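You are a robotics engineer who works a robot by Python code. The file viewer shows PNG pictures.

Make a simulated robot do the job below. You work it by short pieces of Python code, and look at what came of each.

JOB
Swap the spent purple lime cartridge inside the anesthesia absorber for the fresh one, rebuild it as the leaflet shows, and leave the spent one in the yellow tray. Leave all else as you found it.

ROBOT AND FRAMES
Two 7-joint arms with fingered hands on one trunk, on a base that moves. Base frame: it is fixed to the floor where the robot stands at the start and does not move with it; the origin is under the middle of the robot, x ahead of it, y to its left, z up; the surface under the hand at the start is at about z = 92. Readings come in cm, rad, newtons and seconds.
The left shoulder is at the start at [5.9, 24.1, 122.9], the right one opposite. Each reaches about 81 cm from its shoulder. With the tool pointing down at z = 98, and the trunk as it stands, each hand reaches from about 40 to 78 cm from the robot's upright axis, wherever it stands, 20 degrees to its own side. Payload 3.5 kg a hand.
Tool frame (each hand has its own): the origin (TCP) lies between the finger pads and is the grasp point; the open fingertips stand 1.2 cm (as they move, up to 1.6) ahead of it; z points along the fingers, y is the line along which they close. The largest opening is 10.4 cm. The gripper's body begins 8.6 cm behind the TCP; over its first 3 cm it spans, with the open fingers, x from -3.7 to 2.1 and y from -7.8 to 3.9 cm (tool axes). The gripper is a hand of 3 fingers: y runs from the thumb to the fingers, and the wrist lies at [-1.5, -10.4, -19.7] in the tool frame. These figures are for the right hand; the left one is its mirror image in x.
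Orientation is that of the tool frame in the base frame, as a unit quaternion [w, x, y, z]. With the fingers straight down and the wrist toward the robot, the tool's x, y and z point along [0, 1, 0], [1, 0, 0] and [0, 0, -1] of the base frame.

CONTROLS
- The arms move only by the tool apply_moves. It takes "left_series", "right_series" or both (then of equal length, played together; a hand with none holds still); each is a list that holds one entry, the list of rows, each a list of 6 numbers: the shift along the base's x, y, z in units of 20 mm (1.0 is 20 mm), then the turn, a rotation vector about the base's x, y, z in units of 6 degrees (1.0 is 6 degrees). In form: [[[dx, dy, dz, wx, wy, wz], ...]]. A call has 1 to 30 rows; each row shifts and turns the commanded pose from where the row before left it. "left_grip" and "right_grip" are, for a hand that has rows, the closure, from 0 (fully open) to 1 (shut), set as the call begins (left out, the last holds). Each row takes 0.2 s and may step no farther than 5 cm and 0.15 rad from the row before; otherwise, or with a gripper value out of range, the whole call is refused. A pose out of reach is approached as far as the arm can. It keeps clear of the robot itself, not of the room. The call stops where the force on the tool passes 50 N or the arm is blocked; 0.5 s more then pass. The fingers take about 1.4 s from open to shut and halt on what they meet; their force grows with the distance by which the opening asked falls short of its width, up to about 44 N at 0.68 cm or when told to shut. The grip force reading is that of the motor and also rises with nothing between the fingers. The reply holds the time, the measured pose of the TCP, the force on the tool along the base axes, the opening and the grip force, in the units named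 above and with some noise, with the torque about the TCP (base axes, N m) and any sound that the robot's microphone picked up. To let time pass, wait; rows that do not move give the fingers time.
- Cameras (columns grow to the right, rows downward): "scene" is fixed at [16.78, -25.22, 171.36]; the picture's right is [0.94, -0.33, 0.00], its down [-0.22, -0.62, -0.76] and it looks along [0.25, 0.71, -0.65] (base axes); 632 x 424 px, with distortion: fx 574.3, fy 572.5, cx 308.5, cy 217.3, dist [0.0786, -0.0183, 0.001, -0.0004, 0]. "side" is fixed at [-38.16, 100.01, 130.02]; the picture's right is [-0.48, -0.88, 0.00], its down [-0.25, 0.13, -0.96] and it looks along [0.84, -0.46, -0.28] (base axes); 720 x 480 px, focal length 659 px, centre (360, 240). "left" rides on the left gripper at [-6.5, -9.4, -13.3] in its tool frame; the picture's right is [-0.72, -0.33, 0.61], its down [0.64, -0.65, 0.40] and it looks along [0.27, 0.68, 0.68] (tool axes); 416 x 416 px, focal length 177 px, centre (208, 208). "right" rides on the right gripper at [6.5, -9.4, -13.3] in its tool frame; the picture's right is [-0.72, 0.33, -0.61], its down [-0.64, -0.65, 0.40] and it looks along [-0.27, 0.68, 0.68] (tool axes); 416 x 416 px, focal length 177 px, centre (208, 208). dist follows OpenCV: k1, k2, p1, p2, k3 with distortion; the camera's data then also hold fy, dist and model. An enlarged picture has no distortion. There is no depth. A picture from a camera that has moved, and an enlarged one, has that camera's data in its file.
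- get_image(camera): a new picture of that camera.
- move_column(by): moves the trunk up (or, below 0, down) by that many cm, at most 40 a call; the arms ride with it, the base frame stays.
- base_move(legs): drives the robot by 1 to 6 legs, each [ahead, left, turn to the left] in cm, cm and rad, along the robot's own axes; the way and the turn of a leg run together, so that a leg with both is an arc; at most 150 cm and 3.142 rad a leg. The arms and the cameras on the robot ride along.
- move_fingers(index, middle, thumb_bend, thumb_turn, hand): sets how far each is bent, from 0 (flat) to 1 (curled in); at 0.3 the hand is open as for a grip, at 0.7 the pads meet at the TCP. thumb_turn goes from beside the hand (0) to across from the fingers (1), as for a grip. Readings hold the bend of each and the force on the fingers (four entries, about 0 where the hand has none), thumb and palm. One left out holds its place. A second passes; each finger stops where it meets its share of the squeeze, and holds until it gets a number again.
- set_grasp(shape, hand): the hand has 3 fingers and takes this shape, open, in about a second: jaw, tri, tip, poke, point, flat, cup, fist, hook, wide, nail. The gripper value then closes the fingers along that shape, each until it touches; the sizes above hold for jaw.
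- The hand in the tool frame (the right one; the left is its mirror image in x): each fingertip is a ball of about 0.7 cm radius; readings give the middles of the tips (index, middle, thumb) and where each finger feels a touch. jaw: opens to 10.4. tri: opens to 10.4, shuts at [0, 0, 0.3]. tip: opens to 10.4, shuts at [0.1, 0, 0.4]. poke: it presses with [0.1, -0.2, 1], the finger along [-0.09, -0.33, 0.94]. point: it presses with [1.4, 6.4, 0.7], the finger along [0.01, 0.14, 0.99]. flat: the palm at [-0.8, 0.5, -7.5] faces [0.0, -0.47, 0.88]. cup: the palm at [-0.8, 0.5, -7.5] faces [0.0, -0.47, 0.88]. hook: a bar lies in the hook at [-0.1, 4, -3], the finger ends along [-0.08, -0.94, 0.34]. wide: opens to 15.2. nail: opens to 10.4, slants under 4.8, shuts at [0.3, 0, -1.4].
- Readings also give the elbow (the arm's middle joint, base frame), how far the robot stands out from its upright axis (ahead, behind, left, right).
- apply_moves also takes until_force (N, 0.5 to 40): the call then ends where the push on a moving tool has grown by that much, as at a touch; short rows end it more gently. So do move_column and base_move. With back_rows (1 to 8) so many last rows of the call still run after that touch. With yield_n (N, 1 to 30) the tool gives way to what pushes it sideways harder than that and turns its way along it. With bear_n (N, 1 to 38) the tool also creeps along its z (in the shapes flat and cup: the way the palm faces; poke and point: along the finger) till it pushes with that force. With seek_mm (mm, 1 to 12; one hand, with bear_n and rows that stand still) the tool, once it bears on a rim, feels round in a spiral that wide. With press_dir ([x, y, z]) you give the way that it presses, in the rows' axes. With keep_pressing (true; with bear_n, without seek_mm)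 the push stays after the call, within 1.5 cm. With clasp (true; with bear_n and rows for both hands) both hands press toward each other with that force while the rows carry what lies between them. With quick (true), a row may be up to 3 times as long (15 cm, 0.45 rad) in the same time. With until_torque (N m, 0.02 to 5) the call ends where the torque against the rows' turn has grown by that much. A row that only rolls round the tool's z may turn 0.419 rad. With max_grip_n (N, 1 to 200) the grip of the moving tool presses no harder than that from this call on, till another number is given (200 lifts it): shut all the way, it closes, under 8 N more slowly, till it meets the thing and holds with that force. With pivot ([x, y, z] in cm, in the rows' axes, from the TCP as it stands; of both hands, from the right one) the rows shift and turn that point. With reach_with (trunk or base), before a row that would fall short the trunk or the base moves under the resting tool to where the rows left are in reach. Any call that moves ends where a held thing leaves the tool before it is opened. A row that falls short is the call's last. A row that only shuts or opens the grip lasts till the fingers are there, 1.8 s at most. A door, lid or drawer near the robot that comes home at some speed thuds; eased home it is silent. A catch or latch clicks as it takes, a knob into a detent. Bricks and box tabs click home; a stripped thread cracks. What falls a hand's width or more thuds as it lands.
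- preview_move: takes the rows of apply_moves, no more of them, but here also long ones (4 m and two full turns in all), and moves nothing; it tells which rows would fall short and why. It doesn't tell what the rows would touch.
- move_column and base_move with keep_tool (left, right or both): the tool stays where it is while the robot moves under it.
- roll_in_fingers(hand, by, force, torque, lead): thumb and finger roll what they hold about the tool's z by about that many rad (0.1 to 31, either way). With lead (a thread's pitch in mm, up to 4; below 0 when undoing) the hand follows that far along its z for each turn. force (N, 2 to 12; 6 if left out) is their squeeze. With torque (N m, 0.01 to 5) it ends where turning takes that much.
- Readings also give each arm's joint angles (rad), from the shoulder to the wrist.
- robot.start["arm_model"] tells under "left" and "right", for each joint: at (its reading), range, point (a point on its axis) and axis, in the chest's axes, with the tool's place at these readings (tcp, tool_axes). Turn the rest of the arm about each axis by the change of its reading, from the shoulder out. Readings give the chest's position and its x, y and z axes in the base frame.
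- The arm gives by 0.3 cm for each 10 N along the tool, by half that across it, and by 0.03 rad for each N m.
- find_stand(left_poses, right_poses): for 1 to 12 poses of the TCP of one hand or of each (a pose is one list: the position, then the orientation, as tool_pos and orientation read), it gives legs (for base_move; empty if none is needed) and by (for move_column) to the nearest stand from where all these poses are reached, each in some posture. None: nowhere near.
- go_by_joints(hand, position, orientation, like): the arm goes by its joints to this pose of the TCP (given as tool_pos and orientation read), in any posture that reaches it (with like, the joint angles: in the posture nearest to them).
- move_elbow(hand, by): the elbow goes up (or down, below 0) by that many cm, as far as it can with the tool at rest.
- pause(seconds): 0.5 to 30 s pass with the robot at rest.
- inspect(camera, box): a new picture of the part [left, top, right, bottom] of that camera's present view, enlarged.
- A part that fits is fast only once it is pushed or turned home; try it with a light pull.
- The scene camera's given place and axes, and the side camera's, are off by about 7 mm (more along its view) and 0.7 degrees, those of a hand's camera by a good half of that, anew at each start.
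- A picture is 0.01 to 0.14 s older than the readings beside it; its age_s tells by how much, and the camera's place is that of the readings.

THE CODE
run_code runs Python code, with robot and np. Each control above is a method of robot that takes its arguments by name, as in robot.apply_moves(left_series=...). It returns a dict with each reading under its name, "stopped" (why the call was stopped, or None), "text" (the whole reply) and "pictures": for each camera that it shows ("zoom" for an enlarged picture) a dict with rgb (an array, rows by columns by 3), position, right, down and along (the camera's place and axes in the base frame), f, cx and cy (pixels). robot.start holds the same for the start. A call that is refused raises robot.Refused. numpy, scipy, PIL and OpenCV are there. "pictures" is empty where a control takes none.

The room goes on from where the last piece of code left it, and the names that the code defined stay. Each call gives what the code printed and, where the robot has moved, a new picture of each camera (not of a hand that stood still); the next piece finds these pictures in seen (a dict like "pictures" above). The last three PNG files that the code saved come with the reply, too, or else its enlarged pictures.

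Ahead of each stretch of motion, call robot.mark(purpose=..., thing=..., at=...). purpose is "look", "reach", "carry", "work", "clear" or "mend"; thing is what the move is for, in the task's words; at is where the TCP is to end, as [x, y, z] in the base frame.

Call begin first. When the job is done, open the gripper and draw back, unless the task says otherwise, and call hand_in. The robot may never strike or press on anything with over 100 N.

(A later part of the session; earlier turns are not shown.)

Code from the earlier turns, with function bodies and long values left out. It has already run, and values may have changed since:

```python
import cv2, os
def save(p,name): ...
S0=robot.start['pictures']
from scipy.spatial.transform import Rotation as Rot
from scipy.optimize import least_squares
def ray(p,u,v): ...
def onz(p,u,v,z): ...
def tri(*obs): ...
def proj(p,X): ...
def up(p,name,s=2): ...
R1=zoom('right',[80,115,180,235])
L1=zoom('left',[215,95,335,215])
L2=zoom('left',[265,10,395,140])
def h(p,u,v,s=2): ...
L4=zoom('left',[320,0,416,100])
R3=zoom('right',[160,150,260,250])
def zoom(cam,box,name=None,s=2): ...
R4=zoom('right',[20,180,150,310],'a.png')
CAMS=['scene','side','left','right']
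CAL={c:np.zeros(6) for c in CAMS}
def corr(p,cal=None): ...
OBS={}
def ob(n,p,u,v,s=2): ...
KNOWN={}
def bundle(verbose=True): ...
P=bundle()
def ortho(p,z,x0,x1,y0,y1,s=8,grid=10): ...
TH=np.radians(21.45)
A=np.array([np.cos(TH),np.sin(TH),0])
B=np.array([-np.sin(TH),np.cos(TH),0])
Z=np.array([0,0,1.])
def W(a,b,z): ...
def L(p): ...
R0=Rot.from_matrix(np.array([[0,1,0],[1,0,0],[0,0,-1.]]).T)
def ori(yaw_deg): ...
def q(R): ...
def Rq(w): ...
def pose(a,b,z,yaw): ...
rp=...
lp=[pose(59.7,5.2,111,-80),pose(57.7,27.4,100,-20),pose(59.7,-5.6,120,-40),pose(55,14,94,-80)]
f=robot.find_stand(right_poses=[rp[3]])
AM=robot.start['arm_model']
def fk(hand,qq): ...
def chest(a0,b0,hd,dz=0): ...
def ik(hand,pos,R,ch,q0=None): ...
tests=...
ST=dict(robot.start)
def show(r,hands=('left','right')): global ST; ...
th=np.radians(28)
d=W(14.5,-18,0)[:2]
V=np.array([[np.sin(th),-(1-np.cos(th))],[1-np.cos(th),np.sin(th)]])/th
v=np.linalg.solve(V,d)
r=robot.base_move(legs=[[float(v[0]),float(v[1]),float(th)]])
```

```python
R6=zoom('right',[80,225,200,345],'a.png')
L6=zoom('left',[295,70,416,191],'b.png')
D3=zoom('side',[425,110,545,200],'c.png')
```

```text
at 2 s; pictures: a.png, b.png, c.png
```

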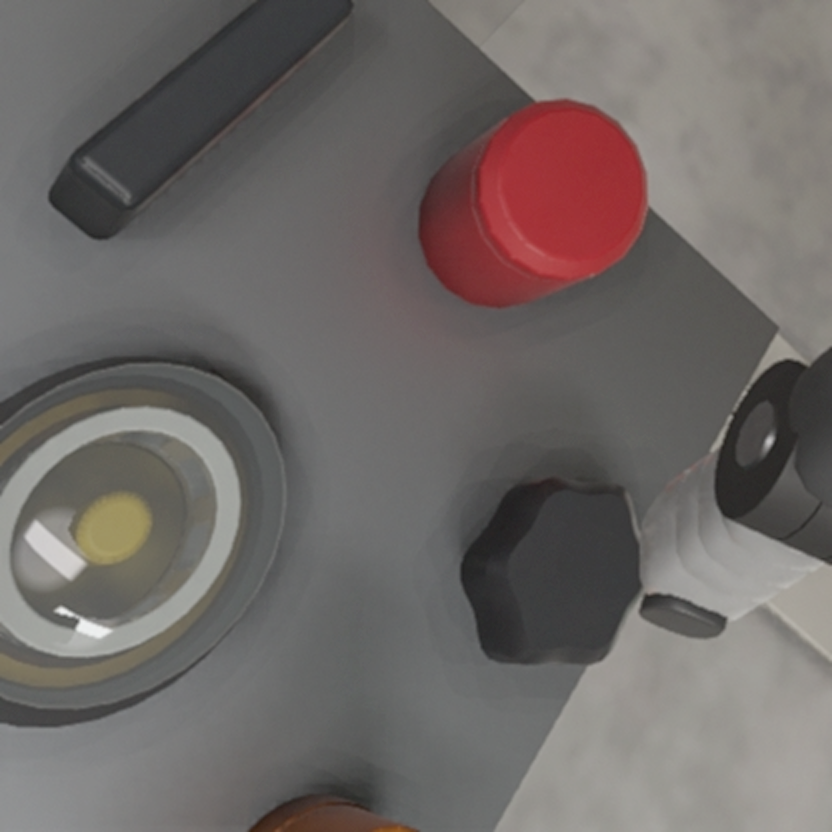

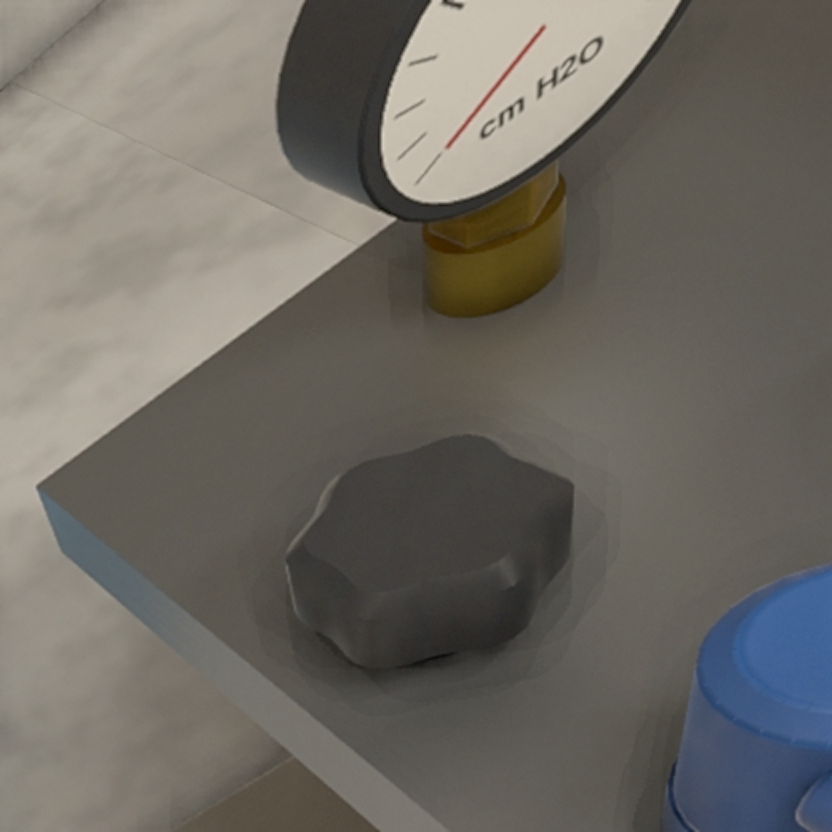

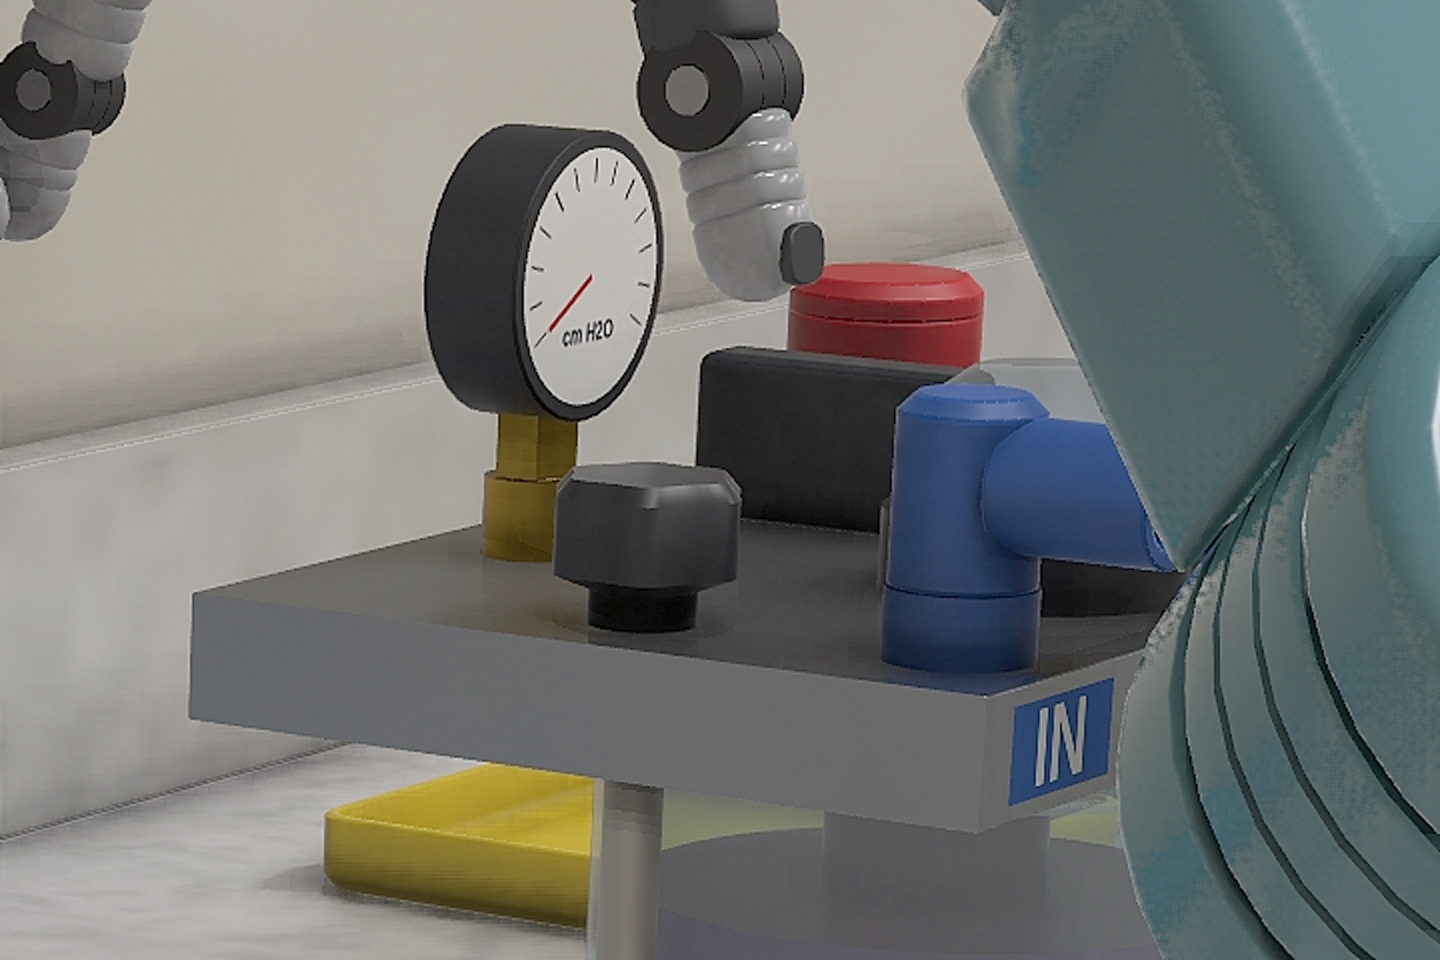

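```python
R7=zoom('right',[0,145,135,280],'a.png')
L7=zoom('left',[200,230,300,330],'b.png')
R8=zoom('right',[80,300,200,416],'c.png')
```

```text
at 2 s; pictures: a.png, b.png, c.png
```

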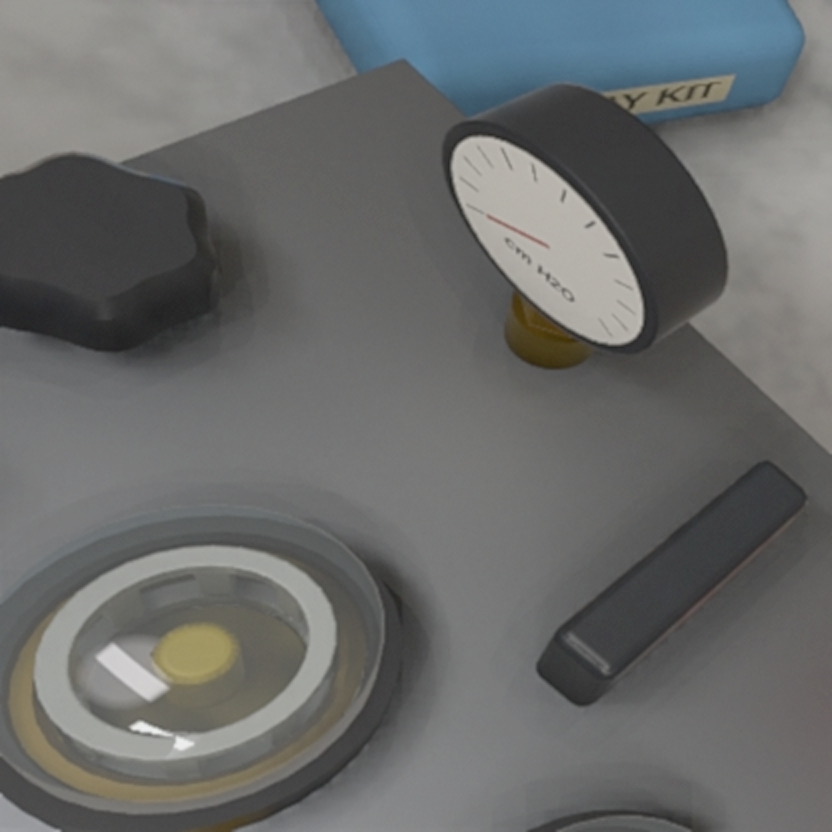

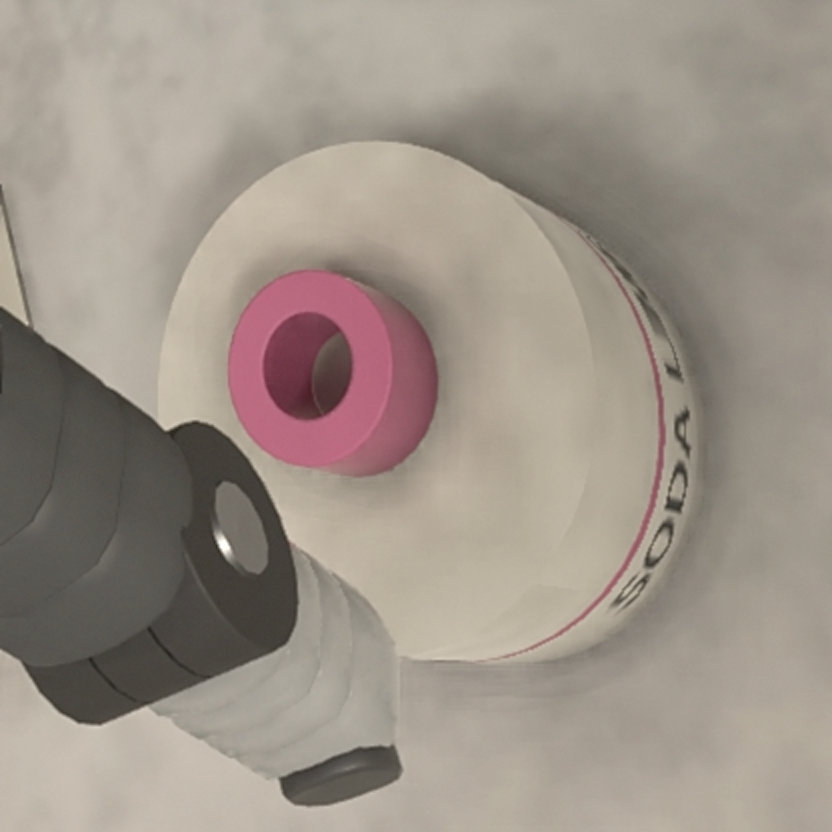

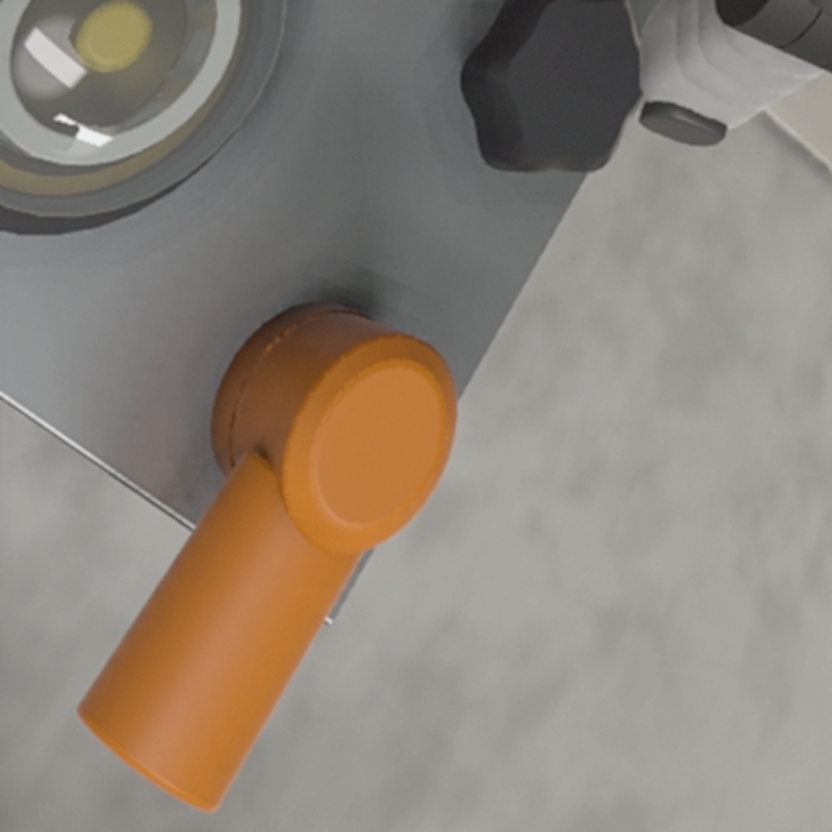

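```python
ob('red',R6,568,186);ob('red',D3,887,273)
ob('valveR',R6,114,527);ob('valveL',R7,195,654)
ob('knobR',R6,577,574);ob('knobL',L6,428,514);ob('knobL',D3,648,473)
ob('hFR',R6,778,328);ob('hFL',R7,404,59);ob('hFL',L6,37,487);ob('hFL',D3,193,594)
ob('hNL',D3,985,697);ob('hNLb',D3,977,832)
ob('gauge',L6,544,27);ob('gauge',D3,591,277);ob('gauge',R7,549,246)
ob('blue',D3,974,392);ob('orange',R8,381,441);ob('fresh',L7,308,365)
ob('hFLb',D3,190,717);ob('hFLb',L6,62,551)
P=bundle(False)
for c in CAMS: print(c,CAL[c][:3],np.degrees(CAL[c][3:]))
for n in P:
    e=[np.linalg.norm(np.cross(P[n]-ray(corr(p),u,v)[0],ray(corr(p),u,v)[1])) for p,u,v in OBS[n]]
    print(n,L(P[n]),np.array(e))
def tips(r,hd):
    R=Rq(r[hd+'_orientation']); return np.array(r[hd+'_tool_pos'])+R.apply(np.array(r[hd+'_fingertips']))
def draw(p,pts,name,rad=None,s=2,curves=()):
    qq=corr(p)
    im=cv2.resize(p['rgb'],None,fx=s,fy=s,interpolation=cv2.INTER_CUBIC); im=(255*(im/255.)**0.7).astype(np.uint8)
    for X in pts:
        uv=(proj(qq,X)[0]+.5)*s-.5; c=tuple(int(round(t)) for t in uv)
        cv2.drawMarker(im,c,(0,255,0),cv2.MARKER_CROSS,14,1)
        if rad:
            d=X-qq['position']; d/=np.linalg.norm(d); e1=np.cross(d,[.3,.2,1]); e1/=np.linalg.norm(e1); e2=np.cross(d,e1)
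            t=np.linspace(0,2*np.pi,50)[:,None]
            cv2.polylines(im,[np.round((proj(qq,X+rad*(np.cos(t)*e1+np.sin(t)*e2))+.5)*s-.5).astype(np.int32)],True,(0,255,0),1)
    for cu in curves:
        cv2.polylines(im,[np.round((proj(qq,cu)+.5)*s-.5).astype(np.int32)],False,(255,0,255),1)
    save(im,name)
def circ(c,r,n=72):
    t=np.linspace(0,2*np.pi,n)[:,None]; return np.array(c)+r*(np.cos(t)*A+np.sin(t)*B)
D4=zoom('side',[395,70,515,150])
draw(D4,list(tips(ST,'left'))+list(tips(ST,'right')),'a.png',.7)
L8=zoom('left',[140,160,320,340]); draw(L8,tips(ST,'left'),'b.png',.7)
R9=zoom('right',[130,160,310,340]); draw(R9,tips(ST,'right'),'c.png',.7)
```

```text
scene [-0.05  0.46 -0.11] [-0.5  -0.3  -0.04]
side [-0.14 -0.14 -0.7 ] [-0.15 -0.24  0.07]
left [ 0.05 -0.02  0.62] [ 0.02 -0.13 -0.16]
right [-0.2  -0.38 -1.22] [-0.09 -0.02  0.34]
red [ 64.75 -11.69 113.05] [0.11 0.05 0.06 0.11]
valveR [ 56.37  -9.69 111.86] [0.02 0.02 0.03 0.01 0.02]
valveL [ 56.4   -1.71 111.76] [0.02 0.01 0.04 0.02]
knobR [ 59.86 -16.42 112.16] [0.23 0.05 0.05 0.08]
knobL [ 59.89   5.21 111.86] [0.08 0.01 0.04 0.07]
hFL [ 67.59   7.32 109.28] [0.06 0.04 0.06 0.07 0.11 0.06]
hNL [ 52.51   7.28 109.33] [0.01 0.03 0.02]
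hNLb [ 52.5    7.32 107.16] [0.01 0.02 0.02]
hFR [ 67.47 -18.68 109.53] [0.03 0.05 0.06]
bNL [52.08  7.57 93.18] [0.04 0.02 0.02]
bNR [ 52.17 -19.39  93.11] [0.01 0.02]
gauge [ 64.17   0.31 114.3 ] [0.02 0.07 0.04 0.05 0.04]
blue [ 54.33   4.7  113.7 ] [0.05 0.05 0.04]
bluemouth [ 50.73   4.71 112.39] [0.02 0.02]
orange [ 54.36 -16.07 113.86] [0.13 0.01 0.03]
fresh [ 57.86  27.57 101.32] [0.04 0.01 0.04 0.1 ]
trayFL [ 95.78 -41.72  93.88] [0.01 0.03 0.03]
trayFR [ 95.8  -56.17  93.89] [0.08 0.07]
stripNR [ 68.54 -53.25  92.48] [0.11 0.07]
hFLb [ 67.44   7.44 107.19] [0.02 0.02]
at 2 s; pictures: a.png, b.png, c.png
```

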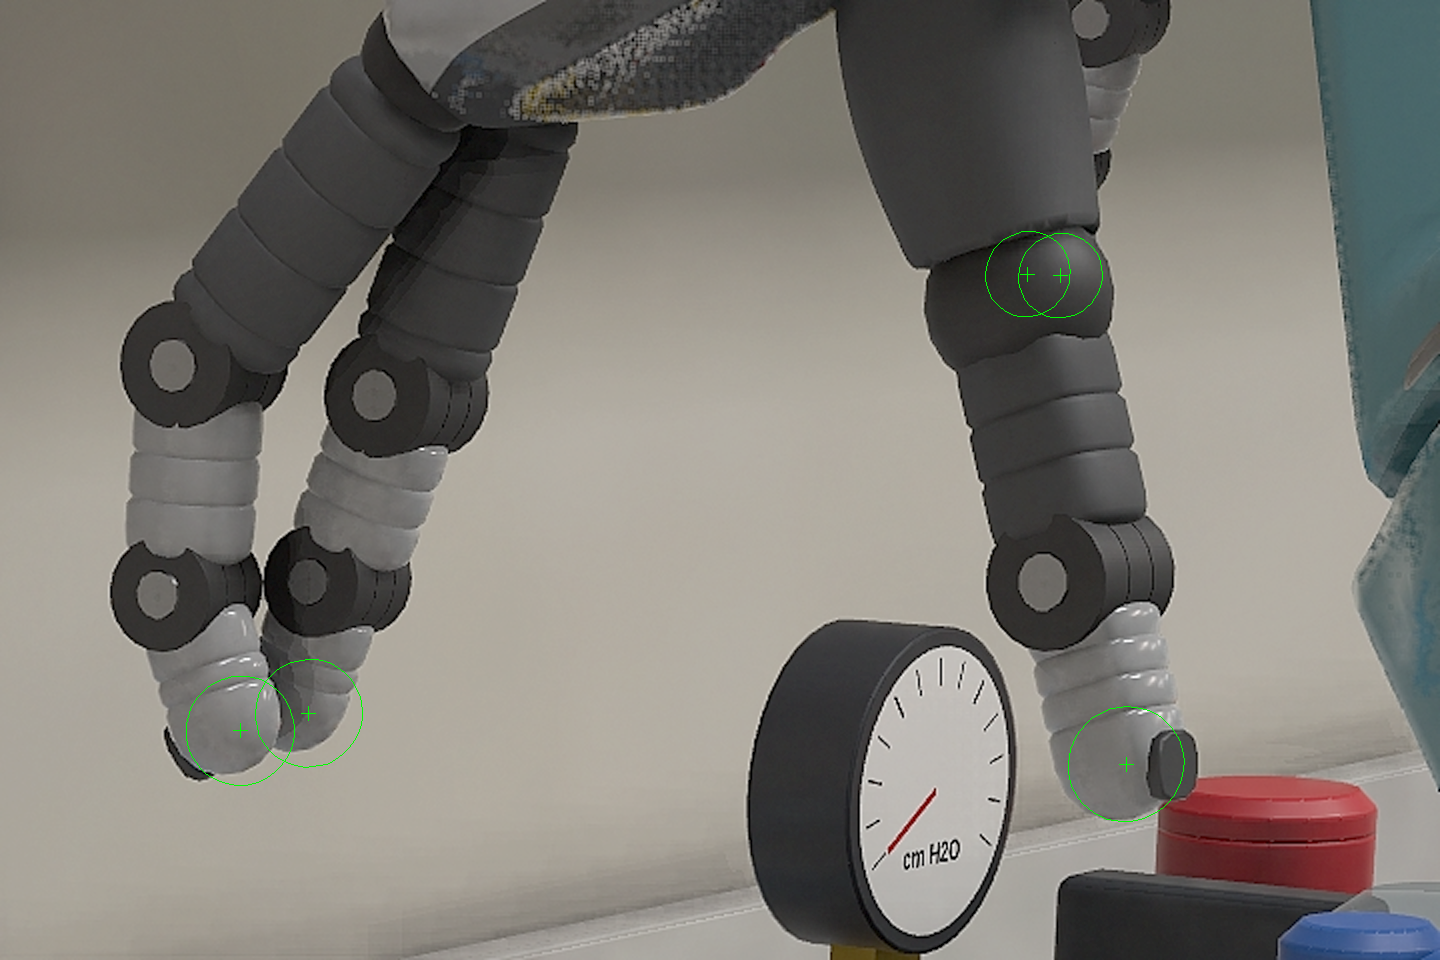

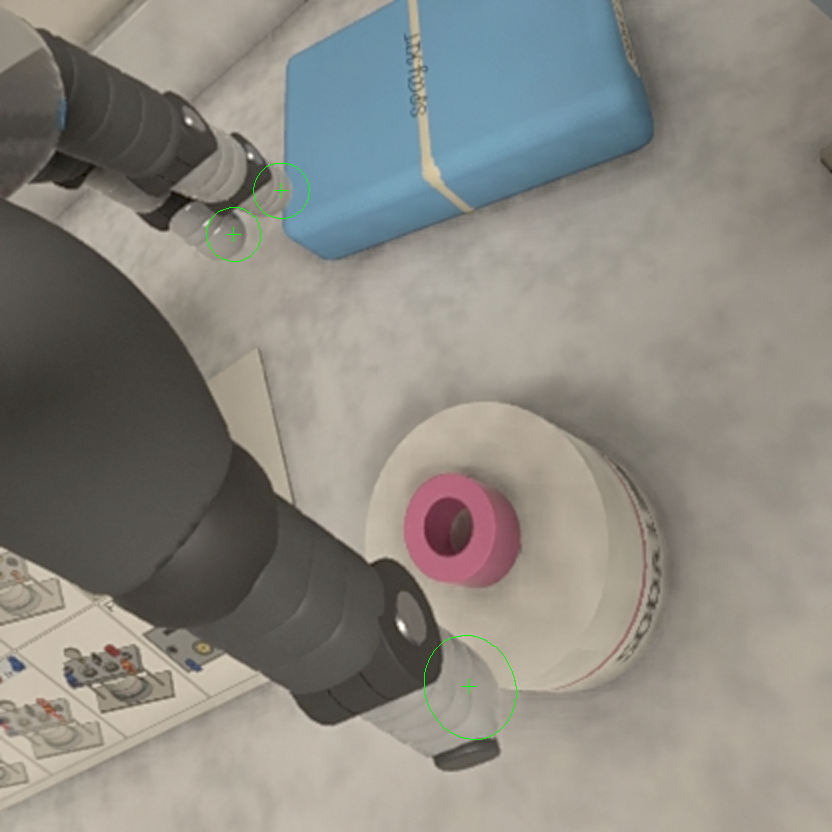

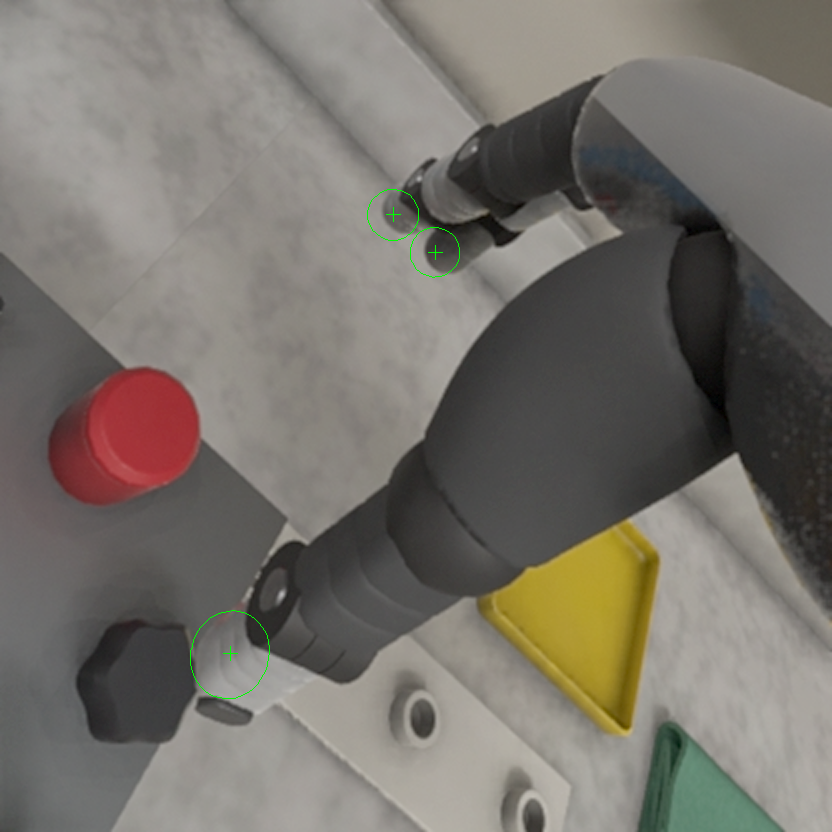

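```python
EQZ=[('hFL','hFR'),('hFL','hNL'),('knobL','knobR'),('valveL','valveR'),('blue','orange'),('bNL','bNR'),('trayFL','trayFR')]
def bundle(verbose=True):
    names=list(OBS); ix={n:24+3*i for i,n in enumerate(names)}
    X0=[tri(*[(corr(p),u,v) for p,u,v in OBS[n]])[0] if n not in KNOWN else np.array(KNOWN[n][0]) for n in names]
    sig={'scene':[.5,.5,1.2]+[.008]*3,'side':[.5,.5,1.2]+[.008]*3,'left':[.3,.3,.8]+[.005]*3,'right':[.3,.3,.8]+[.005]*3}
    def res(x):
        cal={c:x[6*i:6*i+6] for i,c in enumerate(CAMS)}
        r=[cal[c]/np.array(sig[c]) for c in CAMS]
        cache={}
        for n in names:
            X=x[ix[n]:ix[n]+3]
            for p,u,v in OBS[n]:
                if id(p) not in cache: cache[id(p)]=corr(p,cal)
                q_=cache[id(p)]
                d=np.linalg.norm(X-q_['position'])
                s=np.hypot(1.0,0.05*q_['f']/d)
                r.append((proj(q_,X)[0]-[u,v])/s)
            if n in KNOWN: r.append((X-KNOWN[n][0])/np.array(KNOWN[n][1]))
        r.append(np.array([(x[ix[a]+2]-x[ix[b]+2])/.05 for a,b in EQZ]))
        return np.concatenate(r)
    x0=np.concatenate([CAL[c] for c in CAMS]+X0)
    s=least_squares(res,x0,loss='soft_l1',f_scale=2)
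    for i,c in enumerate(CAMS): CAL[c]=s.x[6*i:6*i+6]
    P={n:s.x[ix[n]:ix[n]+3] for n in names}
    if verbose:
        for c in CAMS: print(c,CAL[c][:3],np.degrees(CAL[c][3:]))
        for n in names:
            e=[np.linalg.norm(np.cross(P[n]-ray(corr(p),u,v)[0],ray(corr(p),u,v)[1])) for p,u,v in OBS[n]]
            print(n,L(P[n]),np.array(e), (L(P[n]-KNOWN[n][0]) if n in KNOWN else ''))
    return P
tl=tips(ST,'left');tr=tips(ST,'right')
for n,X in zip(['li','lm','lt'],tl): KNOWN[n]=(X,.07)
for n,X in zip(['ri','rm'],tr): KNOWN[n]=(X,.07)
ob('li',D4,298,702);ob('lm',D4,224,720);ob('lt',D4,1115,762)
ob('li',L8,266,196);ob('lm',L8,221,238);ob('ri',R9,404,215);ob('rm',R9,443,253)
P=bundle()
def topview(p,z,a,b,w=3,s=130,curves=()):
    q_=corr(p); n=int(2*w*s)
    aa,bb=np.meshgrid(a+w-np.arange(n)/s,b+w-np.arange(n)/s,indexing='ij')
    Pts=aa.reshape(-1,1)*A+bb.reshape(-1,1)*B+z*Z
    m=proj(q_,Pts).reshape(n,n,2).astype(np.float32)
    im=cv2.remap(p['rgb'],m[...,0].copy(),m[...,1].copy(),cv2.INTER_CUBIC); im=(255*(im/255.)**0.6).astype(np.uint8)
    cv2.drawMarker(im,(int(w*s),int(w*s)),(0,255,0),cv2.MARKER_CROSS,20,1)
    for r_ in curves: cv2.circle(im,(int(w*s),int(w*s)),int(r_*s),(0,255,0),1)
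    return im
kL=L(P['knobL']);kR=L(P['knobR'])
save(np.vstack([np.hstack([topview(p,kL[2],kL[0],kL[1],2.4,90,[1.5]) for p in (L1,L6,R7)]),np.hstack([topview(p,kR[2],kR[0],kR[1],2.4,90,[1.5]) for p in (R1,R6,L4)])]),'a.png')
```

```text
scene [-0.13  0.66  0.35] [-0.46 -0.24 -0.07]
side [ 0.13 -0.46 -0.21] [-0.33 -0.29  0.1 ]
left [ 0.28 -0.05  0.83] [-0.12 -0.18 -0.02]
right [-0.37 -0.35 -1.07] [-0.19 -0.15  0.32]
red [ 64.64 -11.59 112.85] [0.12 0.09 0.07 0.11] 
valveR [ 56.3   -9.6  111.66] [0.02 0.02 0.04 0.   0.02] 
valveL [ 56.32  -1.66 111.64] [0.02 0.03 0.06 0.03] 
knobR [ 59.84 -16.41 111.83] [0.26 0.07 0.05 0.05] 
knobL [ 59.79   5.23 111.78] [0.09 0.03 0.01 0.07] 
hFL [ 67.43   7.32 109.2 ] [0.03 0.07 0.04 0.08 0.13 0.04] 
hNL [ 52.47   7.26 109.22] [0.03 0.04 0.01] 
hNLb [ 52.45   7.3  107.08] [0.02 0.02 0.02] 
hFR [ 67.42 -18.61 109.22] [0.06 0.05 0.05] 
bNL [52.04  7.56 93.13] [0.02 0.04 0.01] 
bNR [ 52.09 -19.07  93.11] [0.02 0.05] 
gauge [ 64.07   0.36 114.13] [0.02 0.1  0.04 0.06 0.05] 
blue [ 54.25   4.69 113.59] [0.06 0.05 0.05] 
bluemouth [ 50.68   4.71 112.29] [0.02 0.03] 
orange [ 54.32 -15.98 113.6 ] [0.13 0.01 0.04] 
fresh [ 57.8   27.42 101.29] [0.04 0.02 0.04 0.1 ] 
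trayFL [ 95.54 -41.47  93.62] [0.03 0.05 0.06] 
trayFR [ 95.51 -55.79  93.61] [0.1  0.09] 
stripNR [ 68.43 -52.97  92.25] [0.08 0.05] 
hFLb [ 67.3    7.45 107.09] [0.02 0.02] 
li [ 61.16  21.41 117.72] [0.02 0.11] [-0.06  0.09  0.04]
lm [ 61.06  23.15 117.65] [0.03 0.07] [-0.01  0.07  0.02]
lt [ 49.54  20.52 117.83] [0.02] [ 0.02  0.02 -0.04]
ri [ 69.99 -11.93 121.25] [0.06] [-0.01 -0.05  0.01]
rm [ 70.32 -13.6  121.09] [0.05] [-0.03 -0.03 -0.02]
at 2 s; pictures: a.png
```

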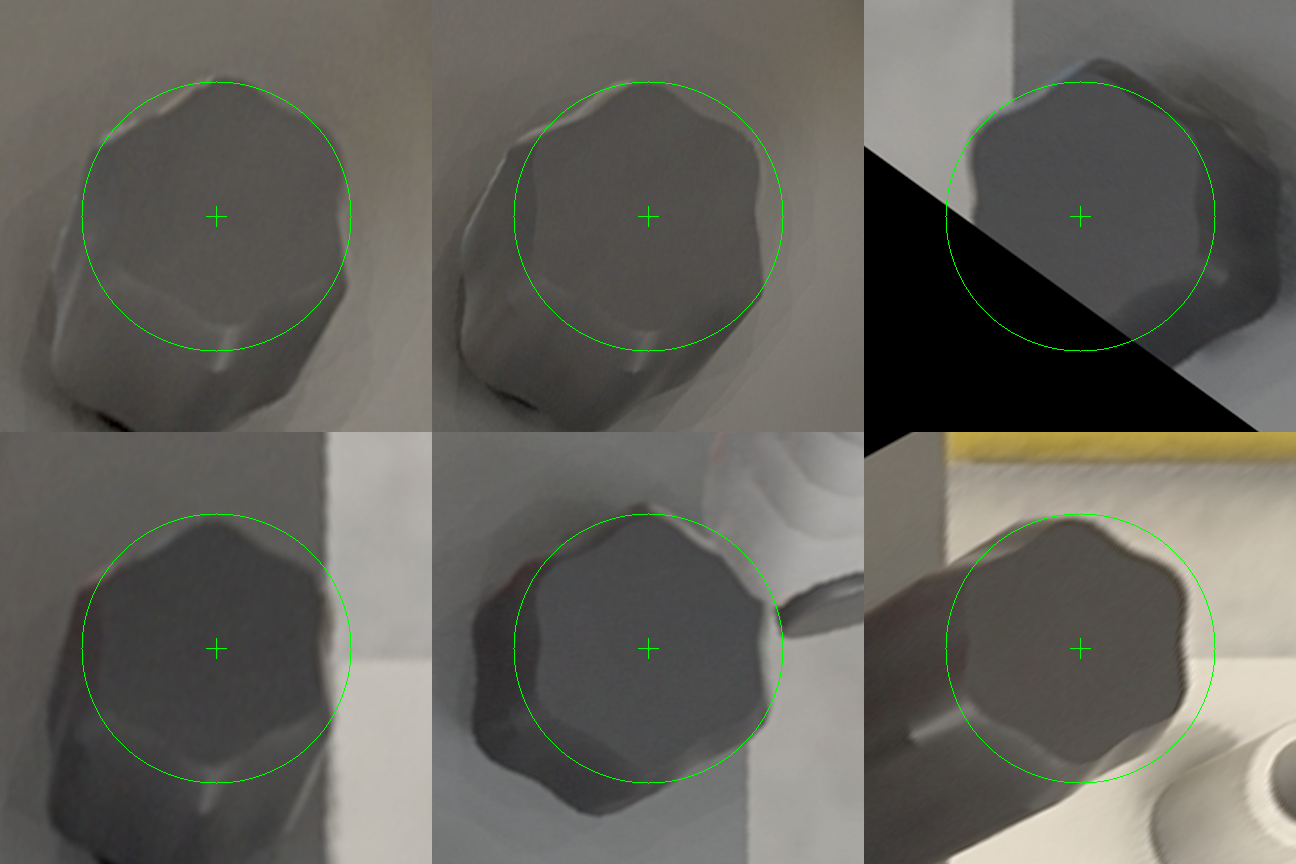

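```python
from scipy.spatial.transform import Slerp
from scipy.interpolate import PchipInterpolator
def cur(hd): return L(ST[hd+'_tool_pos']),Rq(ST[hd+'_orientation'])
def toR(y): return y if isinstance(y,Rot) else ori(y)
def path(hd,wps,n=None,step=3.2,rstep=.125,rnd=2.0,ease=True):
    """wps: list of (a,b,z[,yaw or Rot]); returns dense samples"""
    p0,R_=cur(hd); Ps=[p0];Rs=[R_]
    for w in wps:
        Ps.append(np.array(w[:3],float)); Rs.append(toR(w[3]) if len(w)>3 else Rs[-1])
    Ps=np.array(Ps)
    cost=[max(np.linalg.norm(Ps[i+1]-Ps[i])/step,(Rs[i+1]*Rs[i].inv()).magnitude()/rstep,1e-3) for i in range(len(wps))]
    s=np.concatenate([[0],np.cumsum(cost)])
    rv=np.array([(R*Rs[0].inv()).as_rotvec() for R in Rs])
    ss=np.linspace(0,s[-1],600)
    X=np.stack([np.interp(ss,s,np.hstack([Ps,rv])[:,k]) for k in range(6)],1)
    if len(wps)>1 and rnd>0:
        k=int(min(rnd/step/s[-1]*600,150))
        if k>0:
            Xp=np.vstack([2*X[0]-X[k:0:-1],X,2*X[-1]-X[-2:-k-2:-1]])
            X=np.stack([np.convolve(Xp[:,j],np.ones(2*k+1)/(2*k+1),'valid') for j in range(6)],1)
    return X,Rs[0],s[-1]
def rows_from(X,R_,n,ease=True):
    if ease and n>=4:
        w=np.ones(n); w[0]=w[-1]=.45
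        if n>=7: w[1]=w[-2]=.85
    else: w=np.ones(n)
    t=np.concatenate([[0],np.cumsum(w)])/w.sum()*(len(X)-1)
    Y=np.stack([np.interp(t,np.arange(len(X)),X[:,k]) for k in range(6)],1)
    rows=[]
    for i in range(n):
        dp=W(*(Y[i+1,:3]-Y[i,:3])); dr=(Rot.from_rotvec(Y[i+1,3:])*Rot.from_rotvec(Y[i,3:]).inv()).as_rotvec()
        rows.append([float(x) for x in np.concatenate([dp/2,np.degrees(dr)/6])])
    return rows
def plan(left=None,right=None,n=None,hold=0,ease=True,**kw):
    pp={hd:path(hd,w,**kw) for hd,w in (('left',left),('right',right)) if w is not None}
    c=max(v[2] for v in pp.values())
    if n is None:
        n=max(1,int(np.ceil(c-1e-6)))
        if ease and n>=3: n=int(np.ceil(c+(1.1 if c<5.5 else 1.4)))
    return {hd+'_series':[rows_from(v[0],v[1],n,ease)+[[0.]*6]*hold] for hd,v in pp.items()}
def go(left=None,right=None,n=None,hold=0,ease=True,step=3.2,rstep=.125,rnd=2.0,pv=False,quiet=False,**kw):
    s=plan(left,right,n,hold,ease,step=step,rstep=rstep,rnd=rnd)
    if pv:
        r=robot.preview_move(**s); print(len(list(s.values())[0][0]),'rows;',r['text']); return r
    r=robot.apply_moves(**s,**kw)
    if quiet:
        global ST; ST=r
    else: show(r,[k[:-7] for k in s])
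    return r
KL=np.array([59.82,5.22]);KR=np.array([59.85,-16.38])
robot.mark(purpose='reach',thing='the two black knobs on the absorber head',at=list(map(float,W(*KR,111.3))))
show(robot.set_grasp(shape='tip',hand='right'),['right'])
show(robot.set_grasp(shape='tip',hand='left'),['left'])
r=go(left=[(*KL,115.5,-90)],right=[(*KR,115.5,90)],pv=True)
```

```text
t 3.0 stopped: None
right L [ 64.34 -13.17 121.57] yaw 7.0 z [-0.002, -0.001, -1.0] F [-0.08  0.35  0.1 ] M [ 0.   -0.02  0.01] gap 10.31 gf 0.0 ff [0.1, 0.1, 0.1, 0.0, 0.1, 0.0]
   tips [[0.0, 5.8, 0.31], [-0.93, -0.33, -4.48], [0.01, -5.83, 0.22]] q [1.72, 0.13, -0.98, 1.63, 0.93, -2.01, 1.16]
t 3.9 stopped: None
left L [ 55.35  21.24 118.06] yaw 6.9 z [0.0, 0.0, -1.0] F [ 0.43 -0.28  0.  ] M [0.   0.01 0.  ] gap 10.33 gf 0.1 ff [0.1, 0.1, 0.0, 0.0, 0.0, 0.0]
   tips [[-0.06, 5.78, 0.27], [0.87, -0.26, -4.51], [-0.02, -5.9, 0.17]] q [1.13, 0.93, -0.24, 2.07, 1.11, -2.01, 0.6]
15 rows; every row is in reach
left fingertips at the last pose, as now bent (base frame): [[55.9, 21.3, 115.1], [54.5, 27.3, 119.9], [51.7, 32.2, 115.2]]
right fingertips at the last pose, as now bent (base frame): [[59.6, 12.0, 115.3], [62.6, 6.6, 120.2], [63.9, 1.0, 115.3]]
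at 4 s; pictures: scene, side
```

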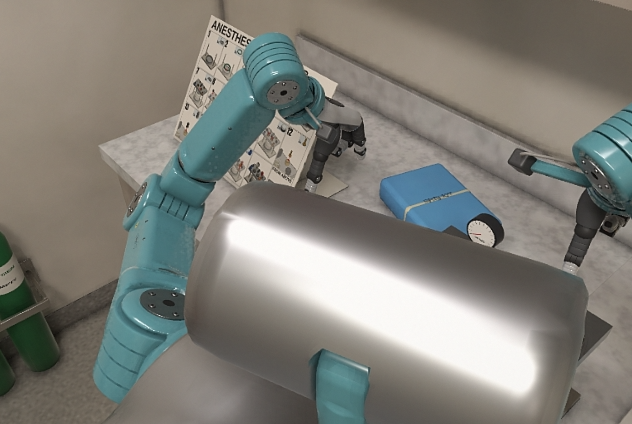

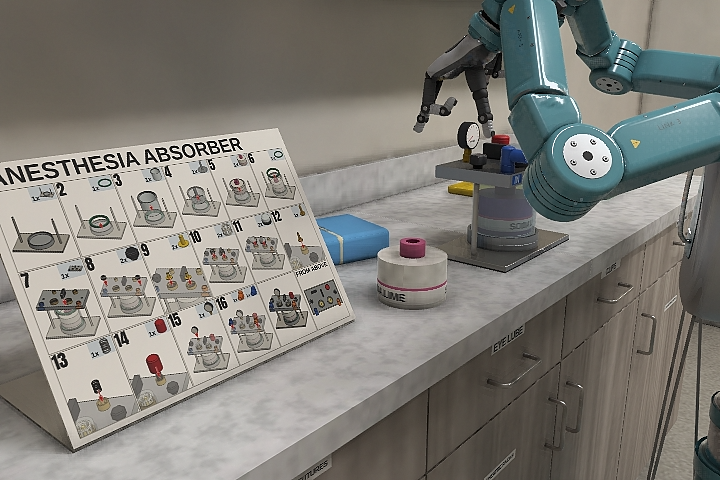

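```python
r=go(left=[(*KL,116,-90),(*KL,111.4,-90)],right=[(*KR,116,90),(*KR,111.4,90)],step=2.2,rstep=.135,left_grip=.5,right_grip=.5,hold=1)
D5=zoom('side',[440,115,560,195]); draw(D5,list(tips(ST,'left'))+list(tips(ST,'right')),'a.png',.7)
L9=zoom('left',[150,180,280,310]); draw(L9,list(tips(ST,'left'))+[W(*KL,111.8)],'b.png',.7)
R10=zoom('right',[136,180,266,310]); draw(R10,list(tips(ST,'right'))+[W(*KR,111.8)],'c.png',.7)
```

```text
t 7.8 stopped: None
left L [ 59.91   5.27 111.26] yaw -90.1 z [0.001, 0.004, -1.0] F [-0.22 -0.02 -1.2 ] M [-0.03 -0.01  0.01] gap 5.08 gf 0.1 ff [0.0, 0.0, 0.1, 0.0, 0.1, 0.1]
   tips [[0.03, 3.22, 0.33], [0.91, -0.28, -4.69], [0.07, -3.46, 0.31]] q [1.34, 0.63, -0.74, 1.53, 1.76, -1.75, -0.81]
right L [ 59.86 -16.49 111.45] yaw 90.0 z [0.003, 0.004, -1.0] F [-0.13 -0.06  0.4 ] M [-0.04  0.03 -0.02] gap 5.06 gf 0.0 ff [0.0, 0.0, 0.1, 0.0, 0.0, 0.1]
   tips [[-0.04, 3.2, 0.36], [-0.91, -0.22, -4.7], [0.08, -3.53, 0.26]] q [1.41, 0.47, -0.92, 1.75, 1.57, -1.49, -0.25]
  | left joints allow a turn about the tool's z of: [1.92, -4.014] / right joints allow a turn about the tool's z of: [3.665, -2.443]
at 8 s; pictures: scene, right, left, side, a.png, b.png, c.png
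```

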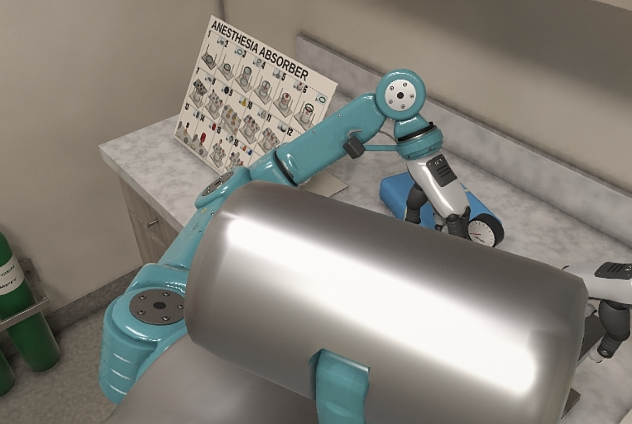

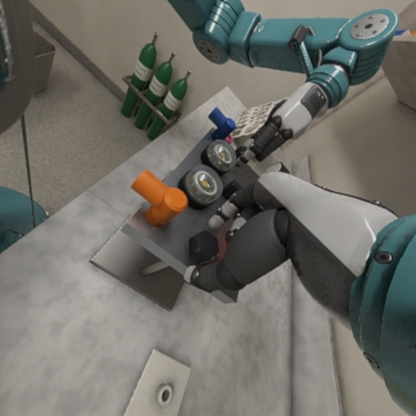

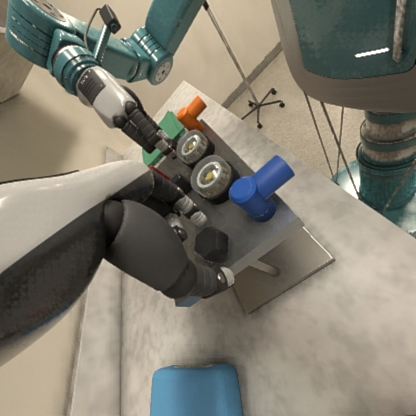

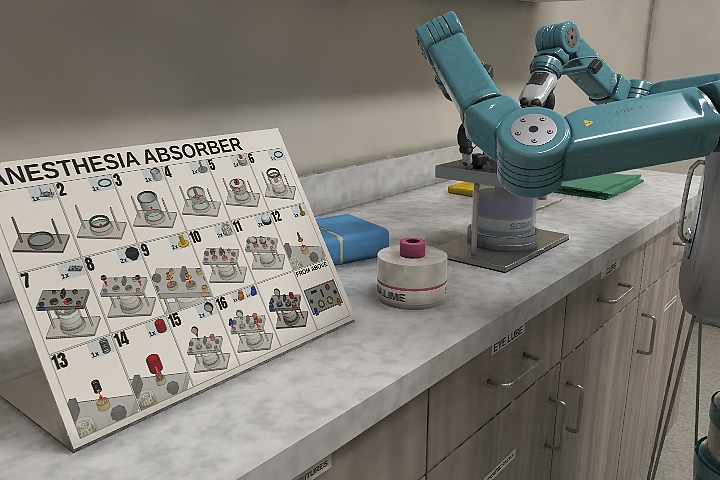

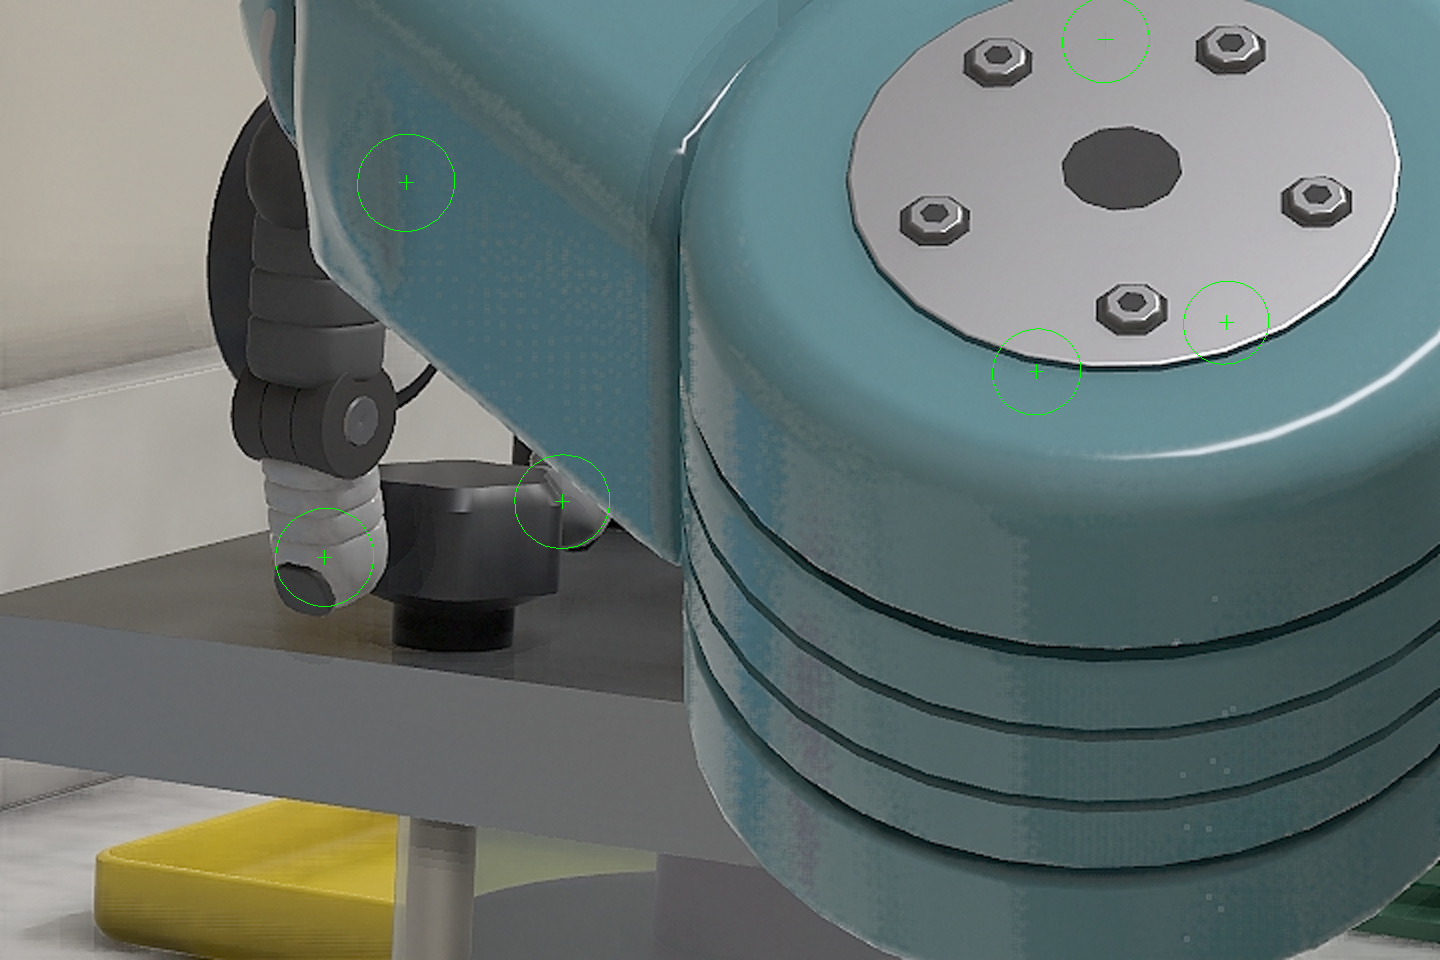

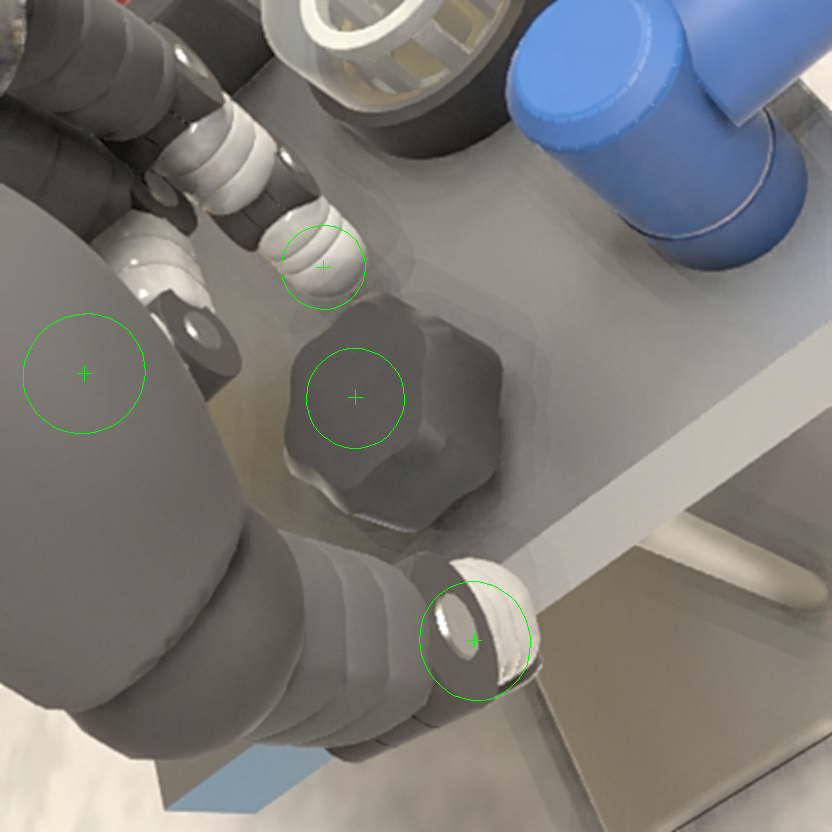

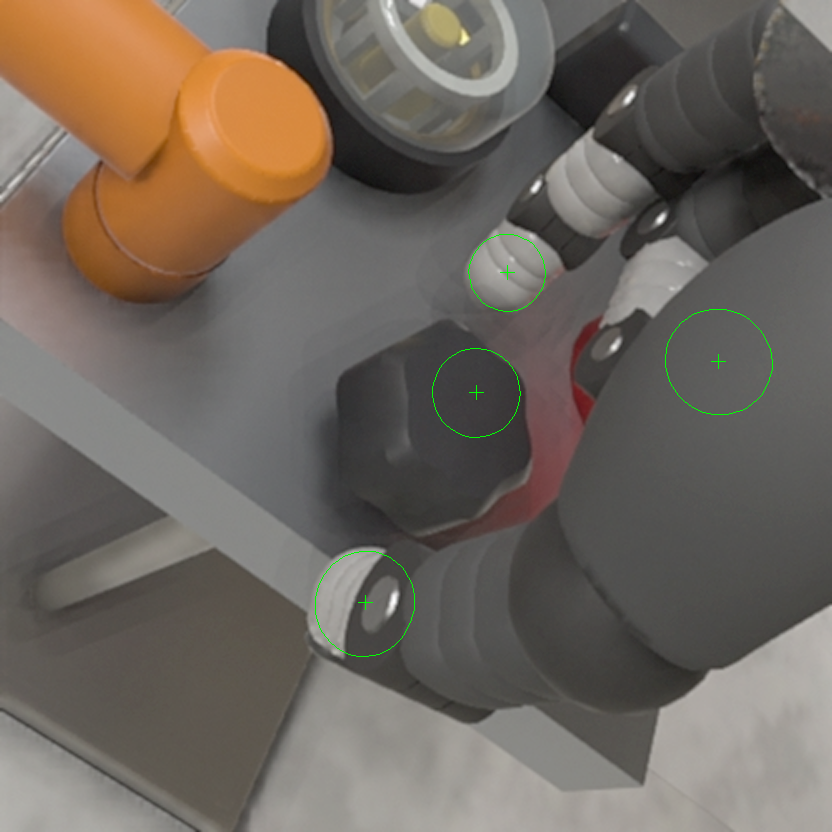

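```python
def enh(im,lo=2,hi=98):
    g=im.astype(float); a,b=np.percentile(g,[lo,hi]); return np.clip((g-a)/(b-a)*255,0,255).astype(np.uint8)
def enh2(im,a,b): return np.clip((im.astype(float)-a)/(b-a)*255,0,255).astype(np.uint8)
R11=zoom('right',[175,215,245,285]);L10=zoom('left',[175,210,245,280])
save(np.hstack([enh2(topview(L10,111.8,*KL,2.6,130,[1.5]),60,170),enh2(topview(R11,111.8,*KR,2.6,130,[1.5]),40,150)]),'a.png')
pr=robot.get_image(camera='right')['pictures']['right'];pr['cam']='right'
pl=robot.get_image(camera='left')['pictures']['left'];pl['cam']='left'
R12=zoom('right',[80,120,260,300]);L11=zoom('left',[160,120,340,300])
draw(R12,[P[n] for n in P],'b.png');draw(L11,[P[n] for n in P],'c.png')
```

```text
at 8 s; pictures: a.png, b.png, c.png
```

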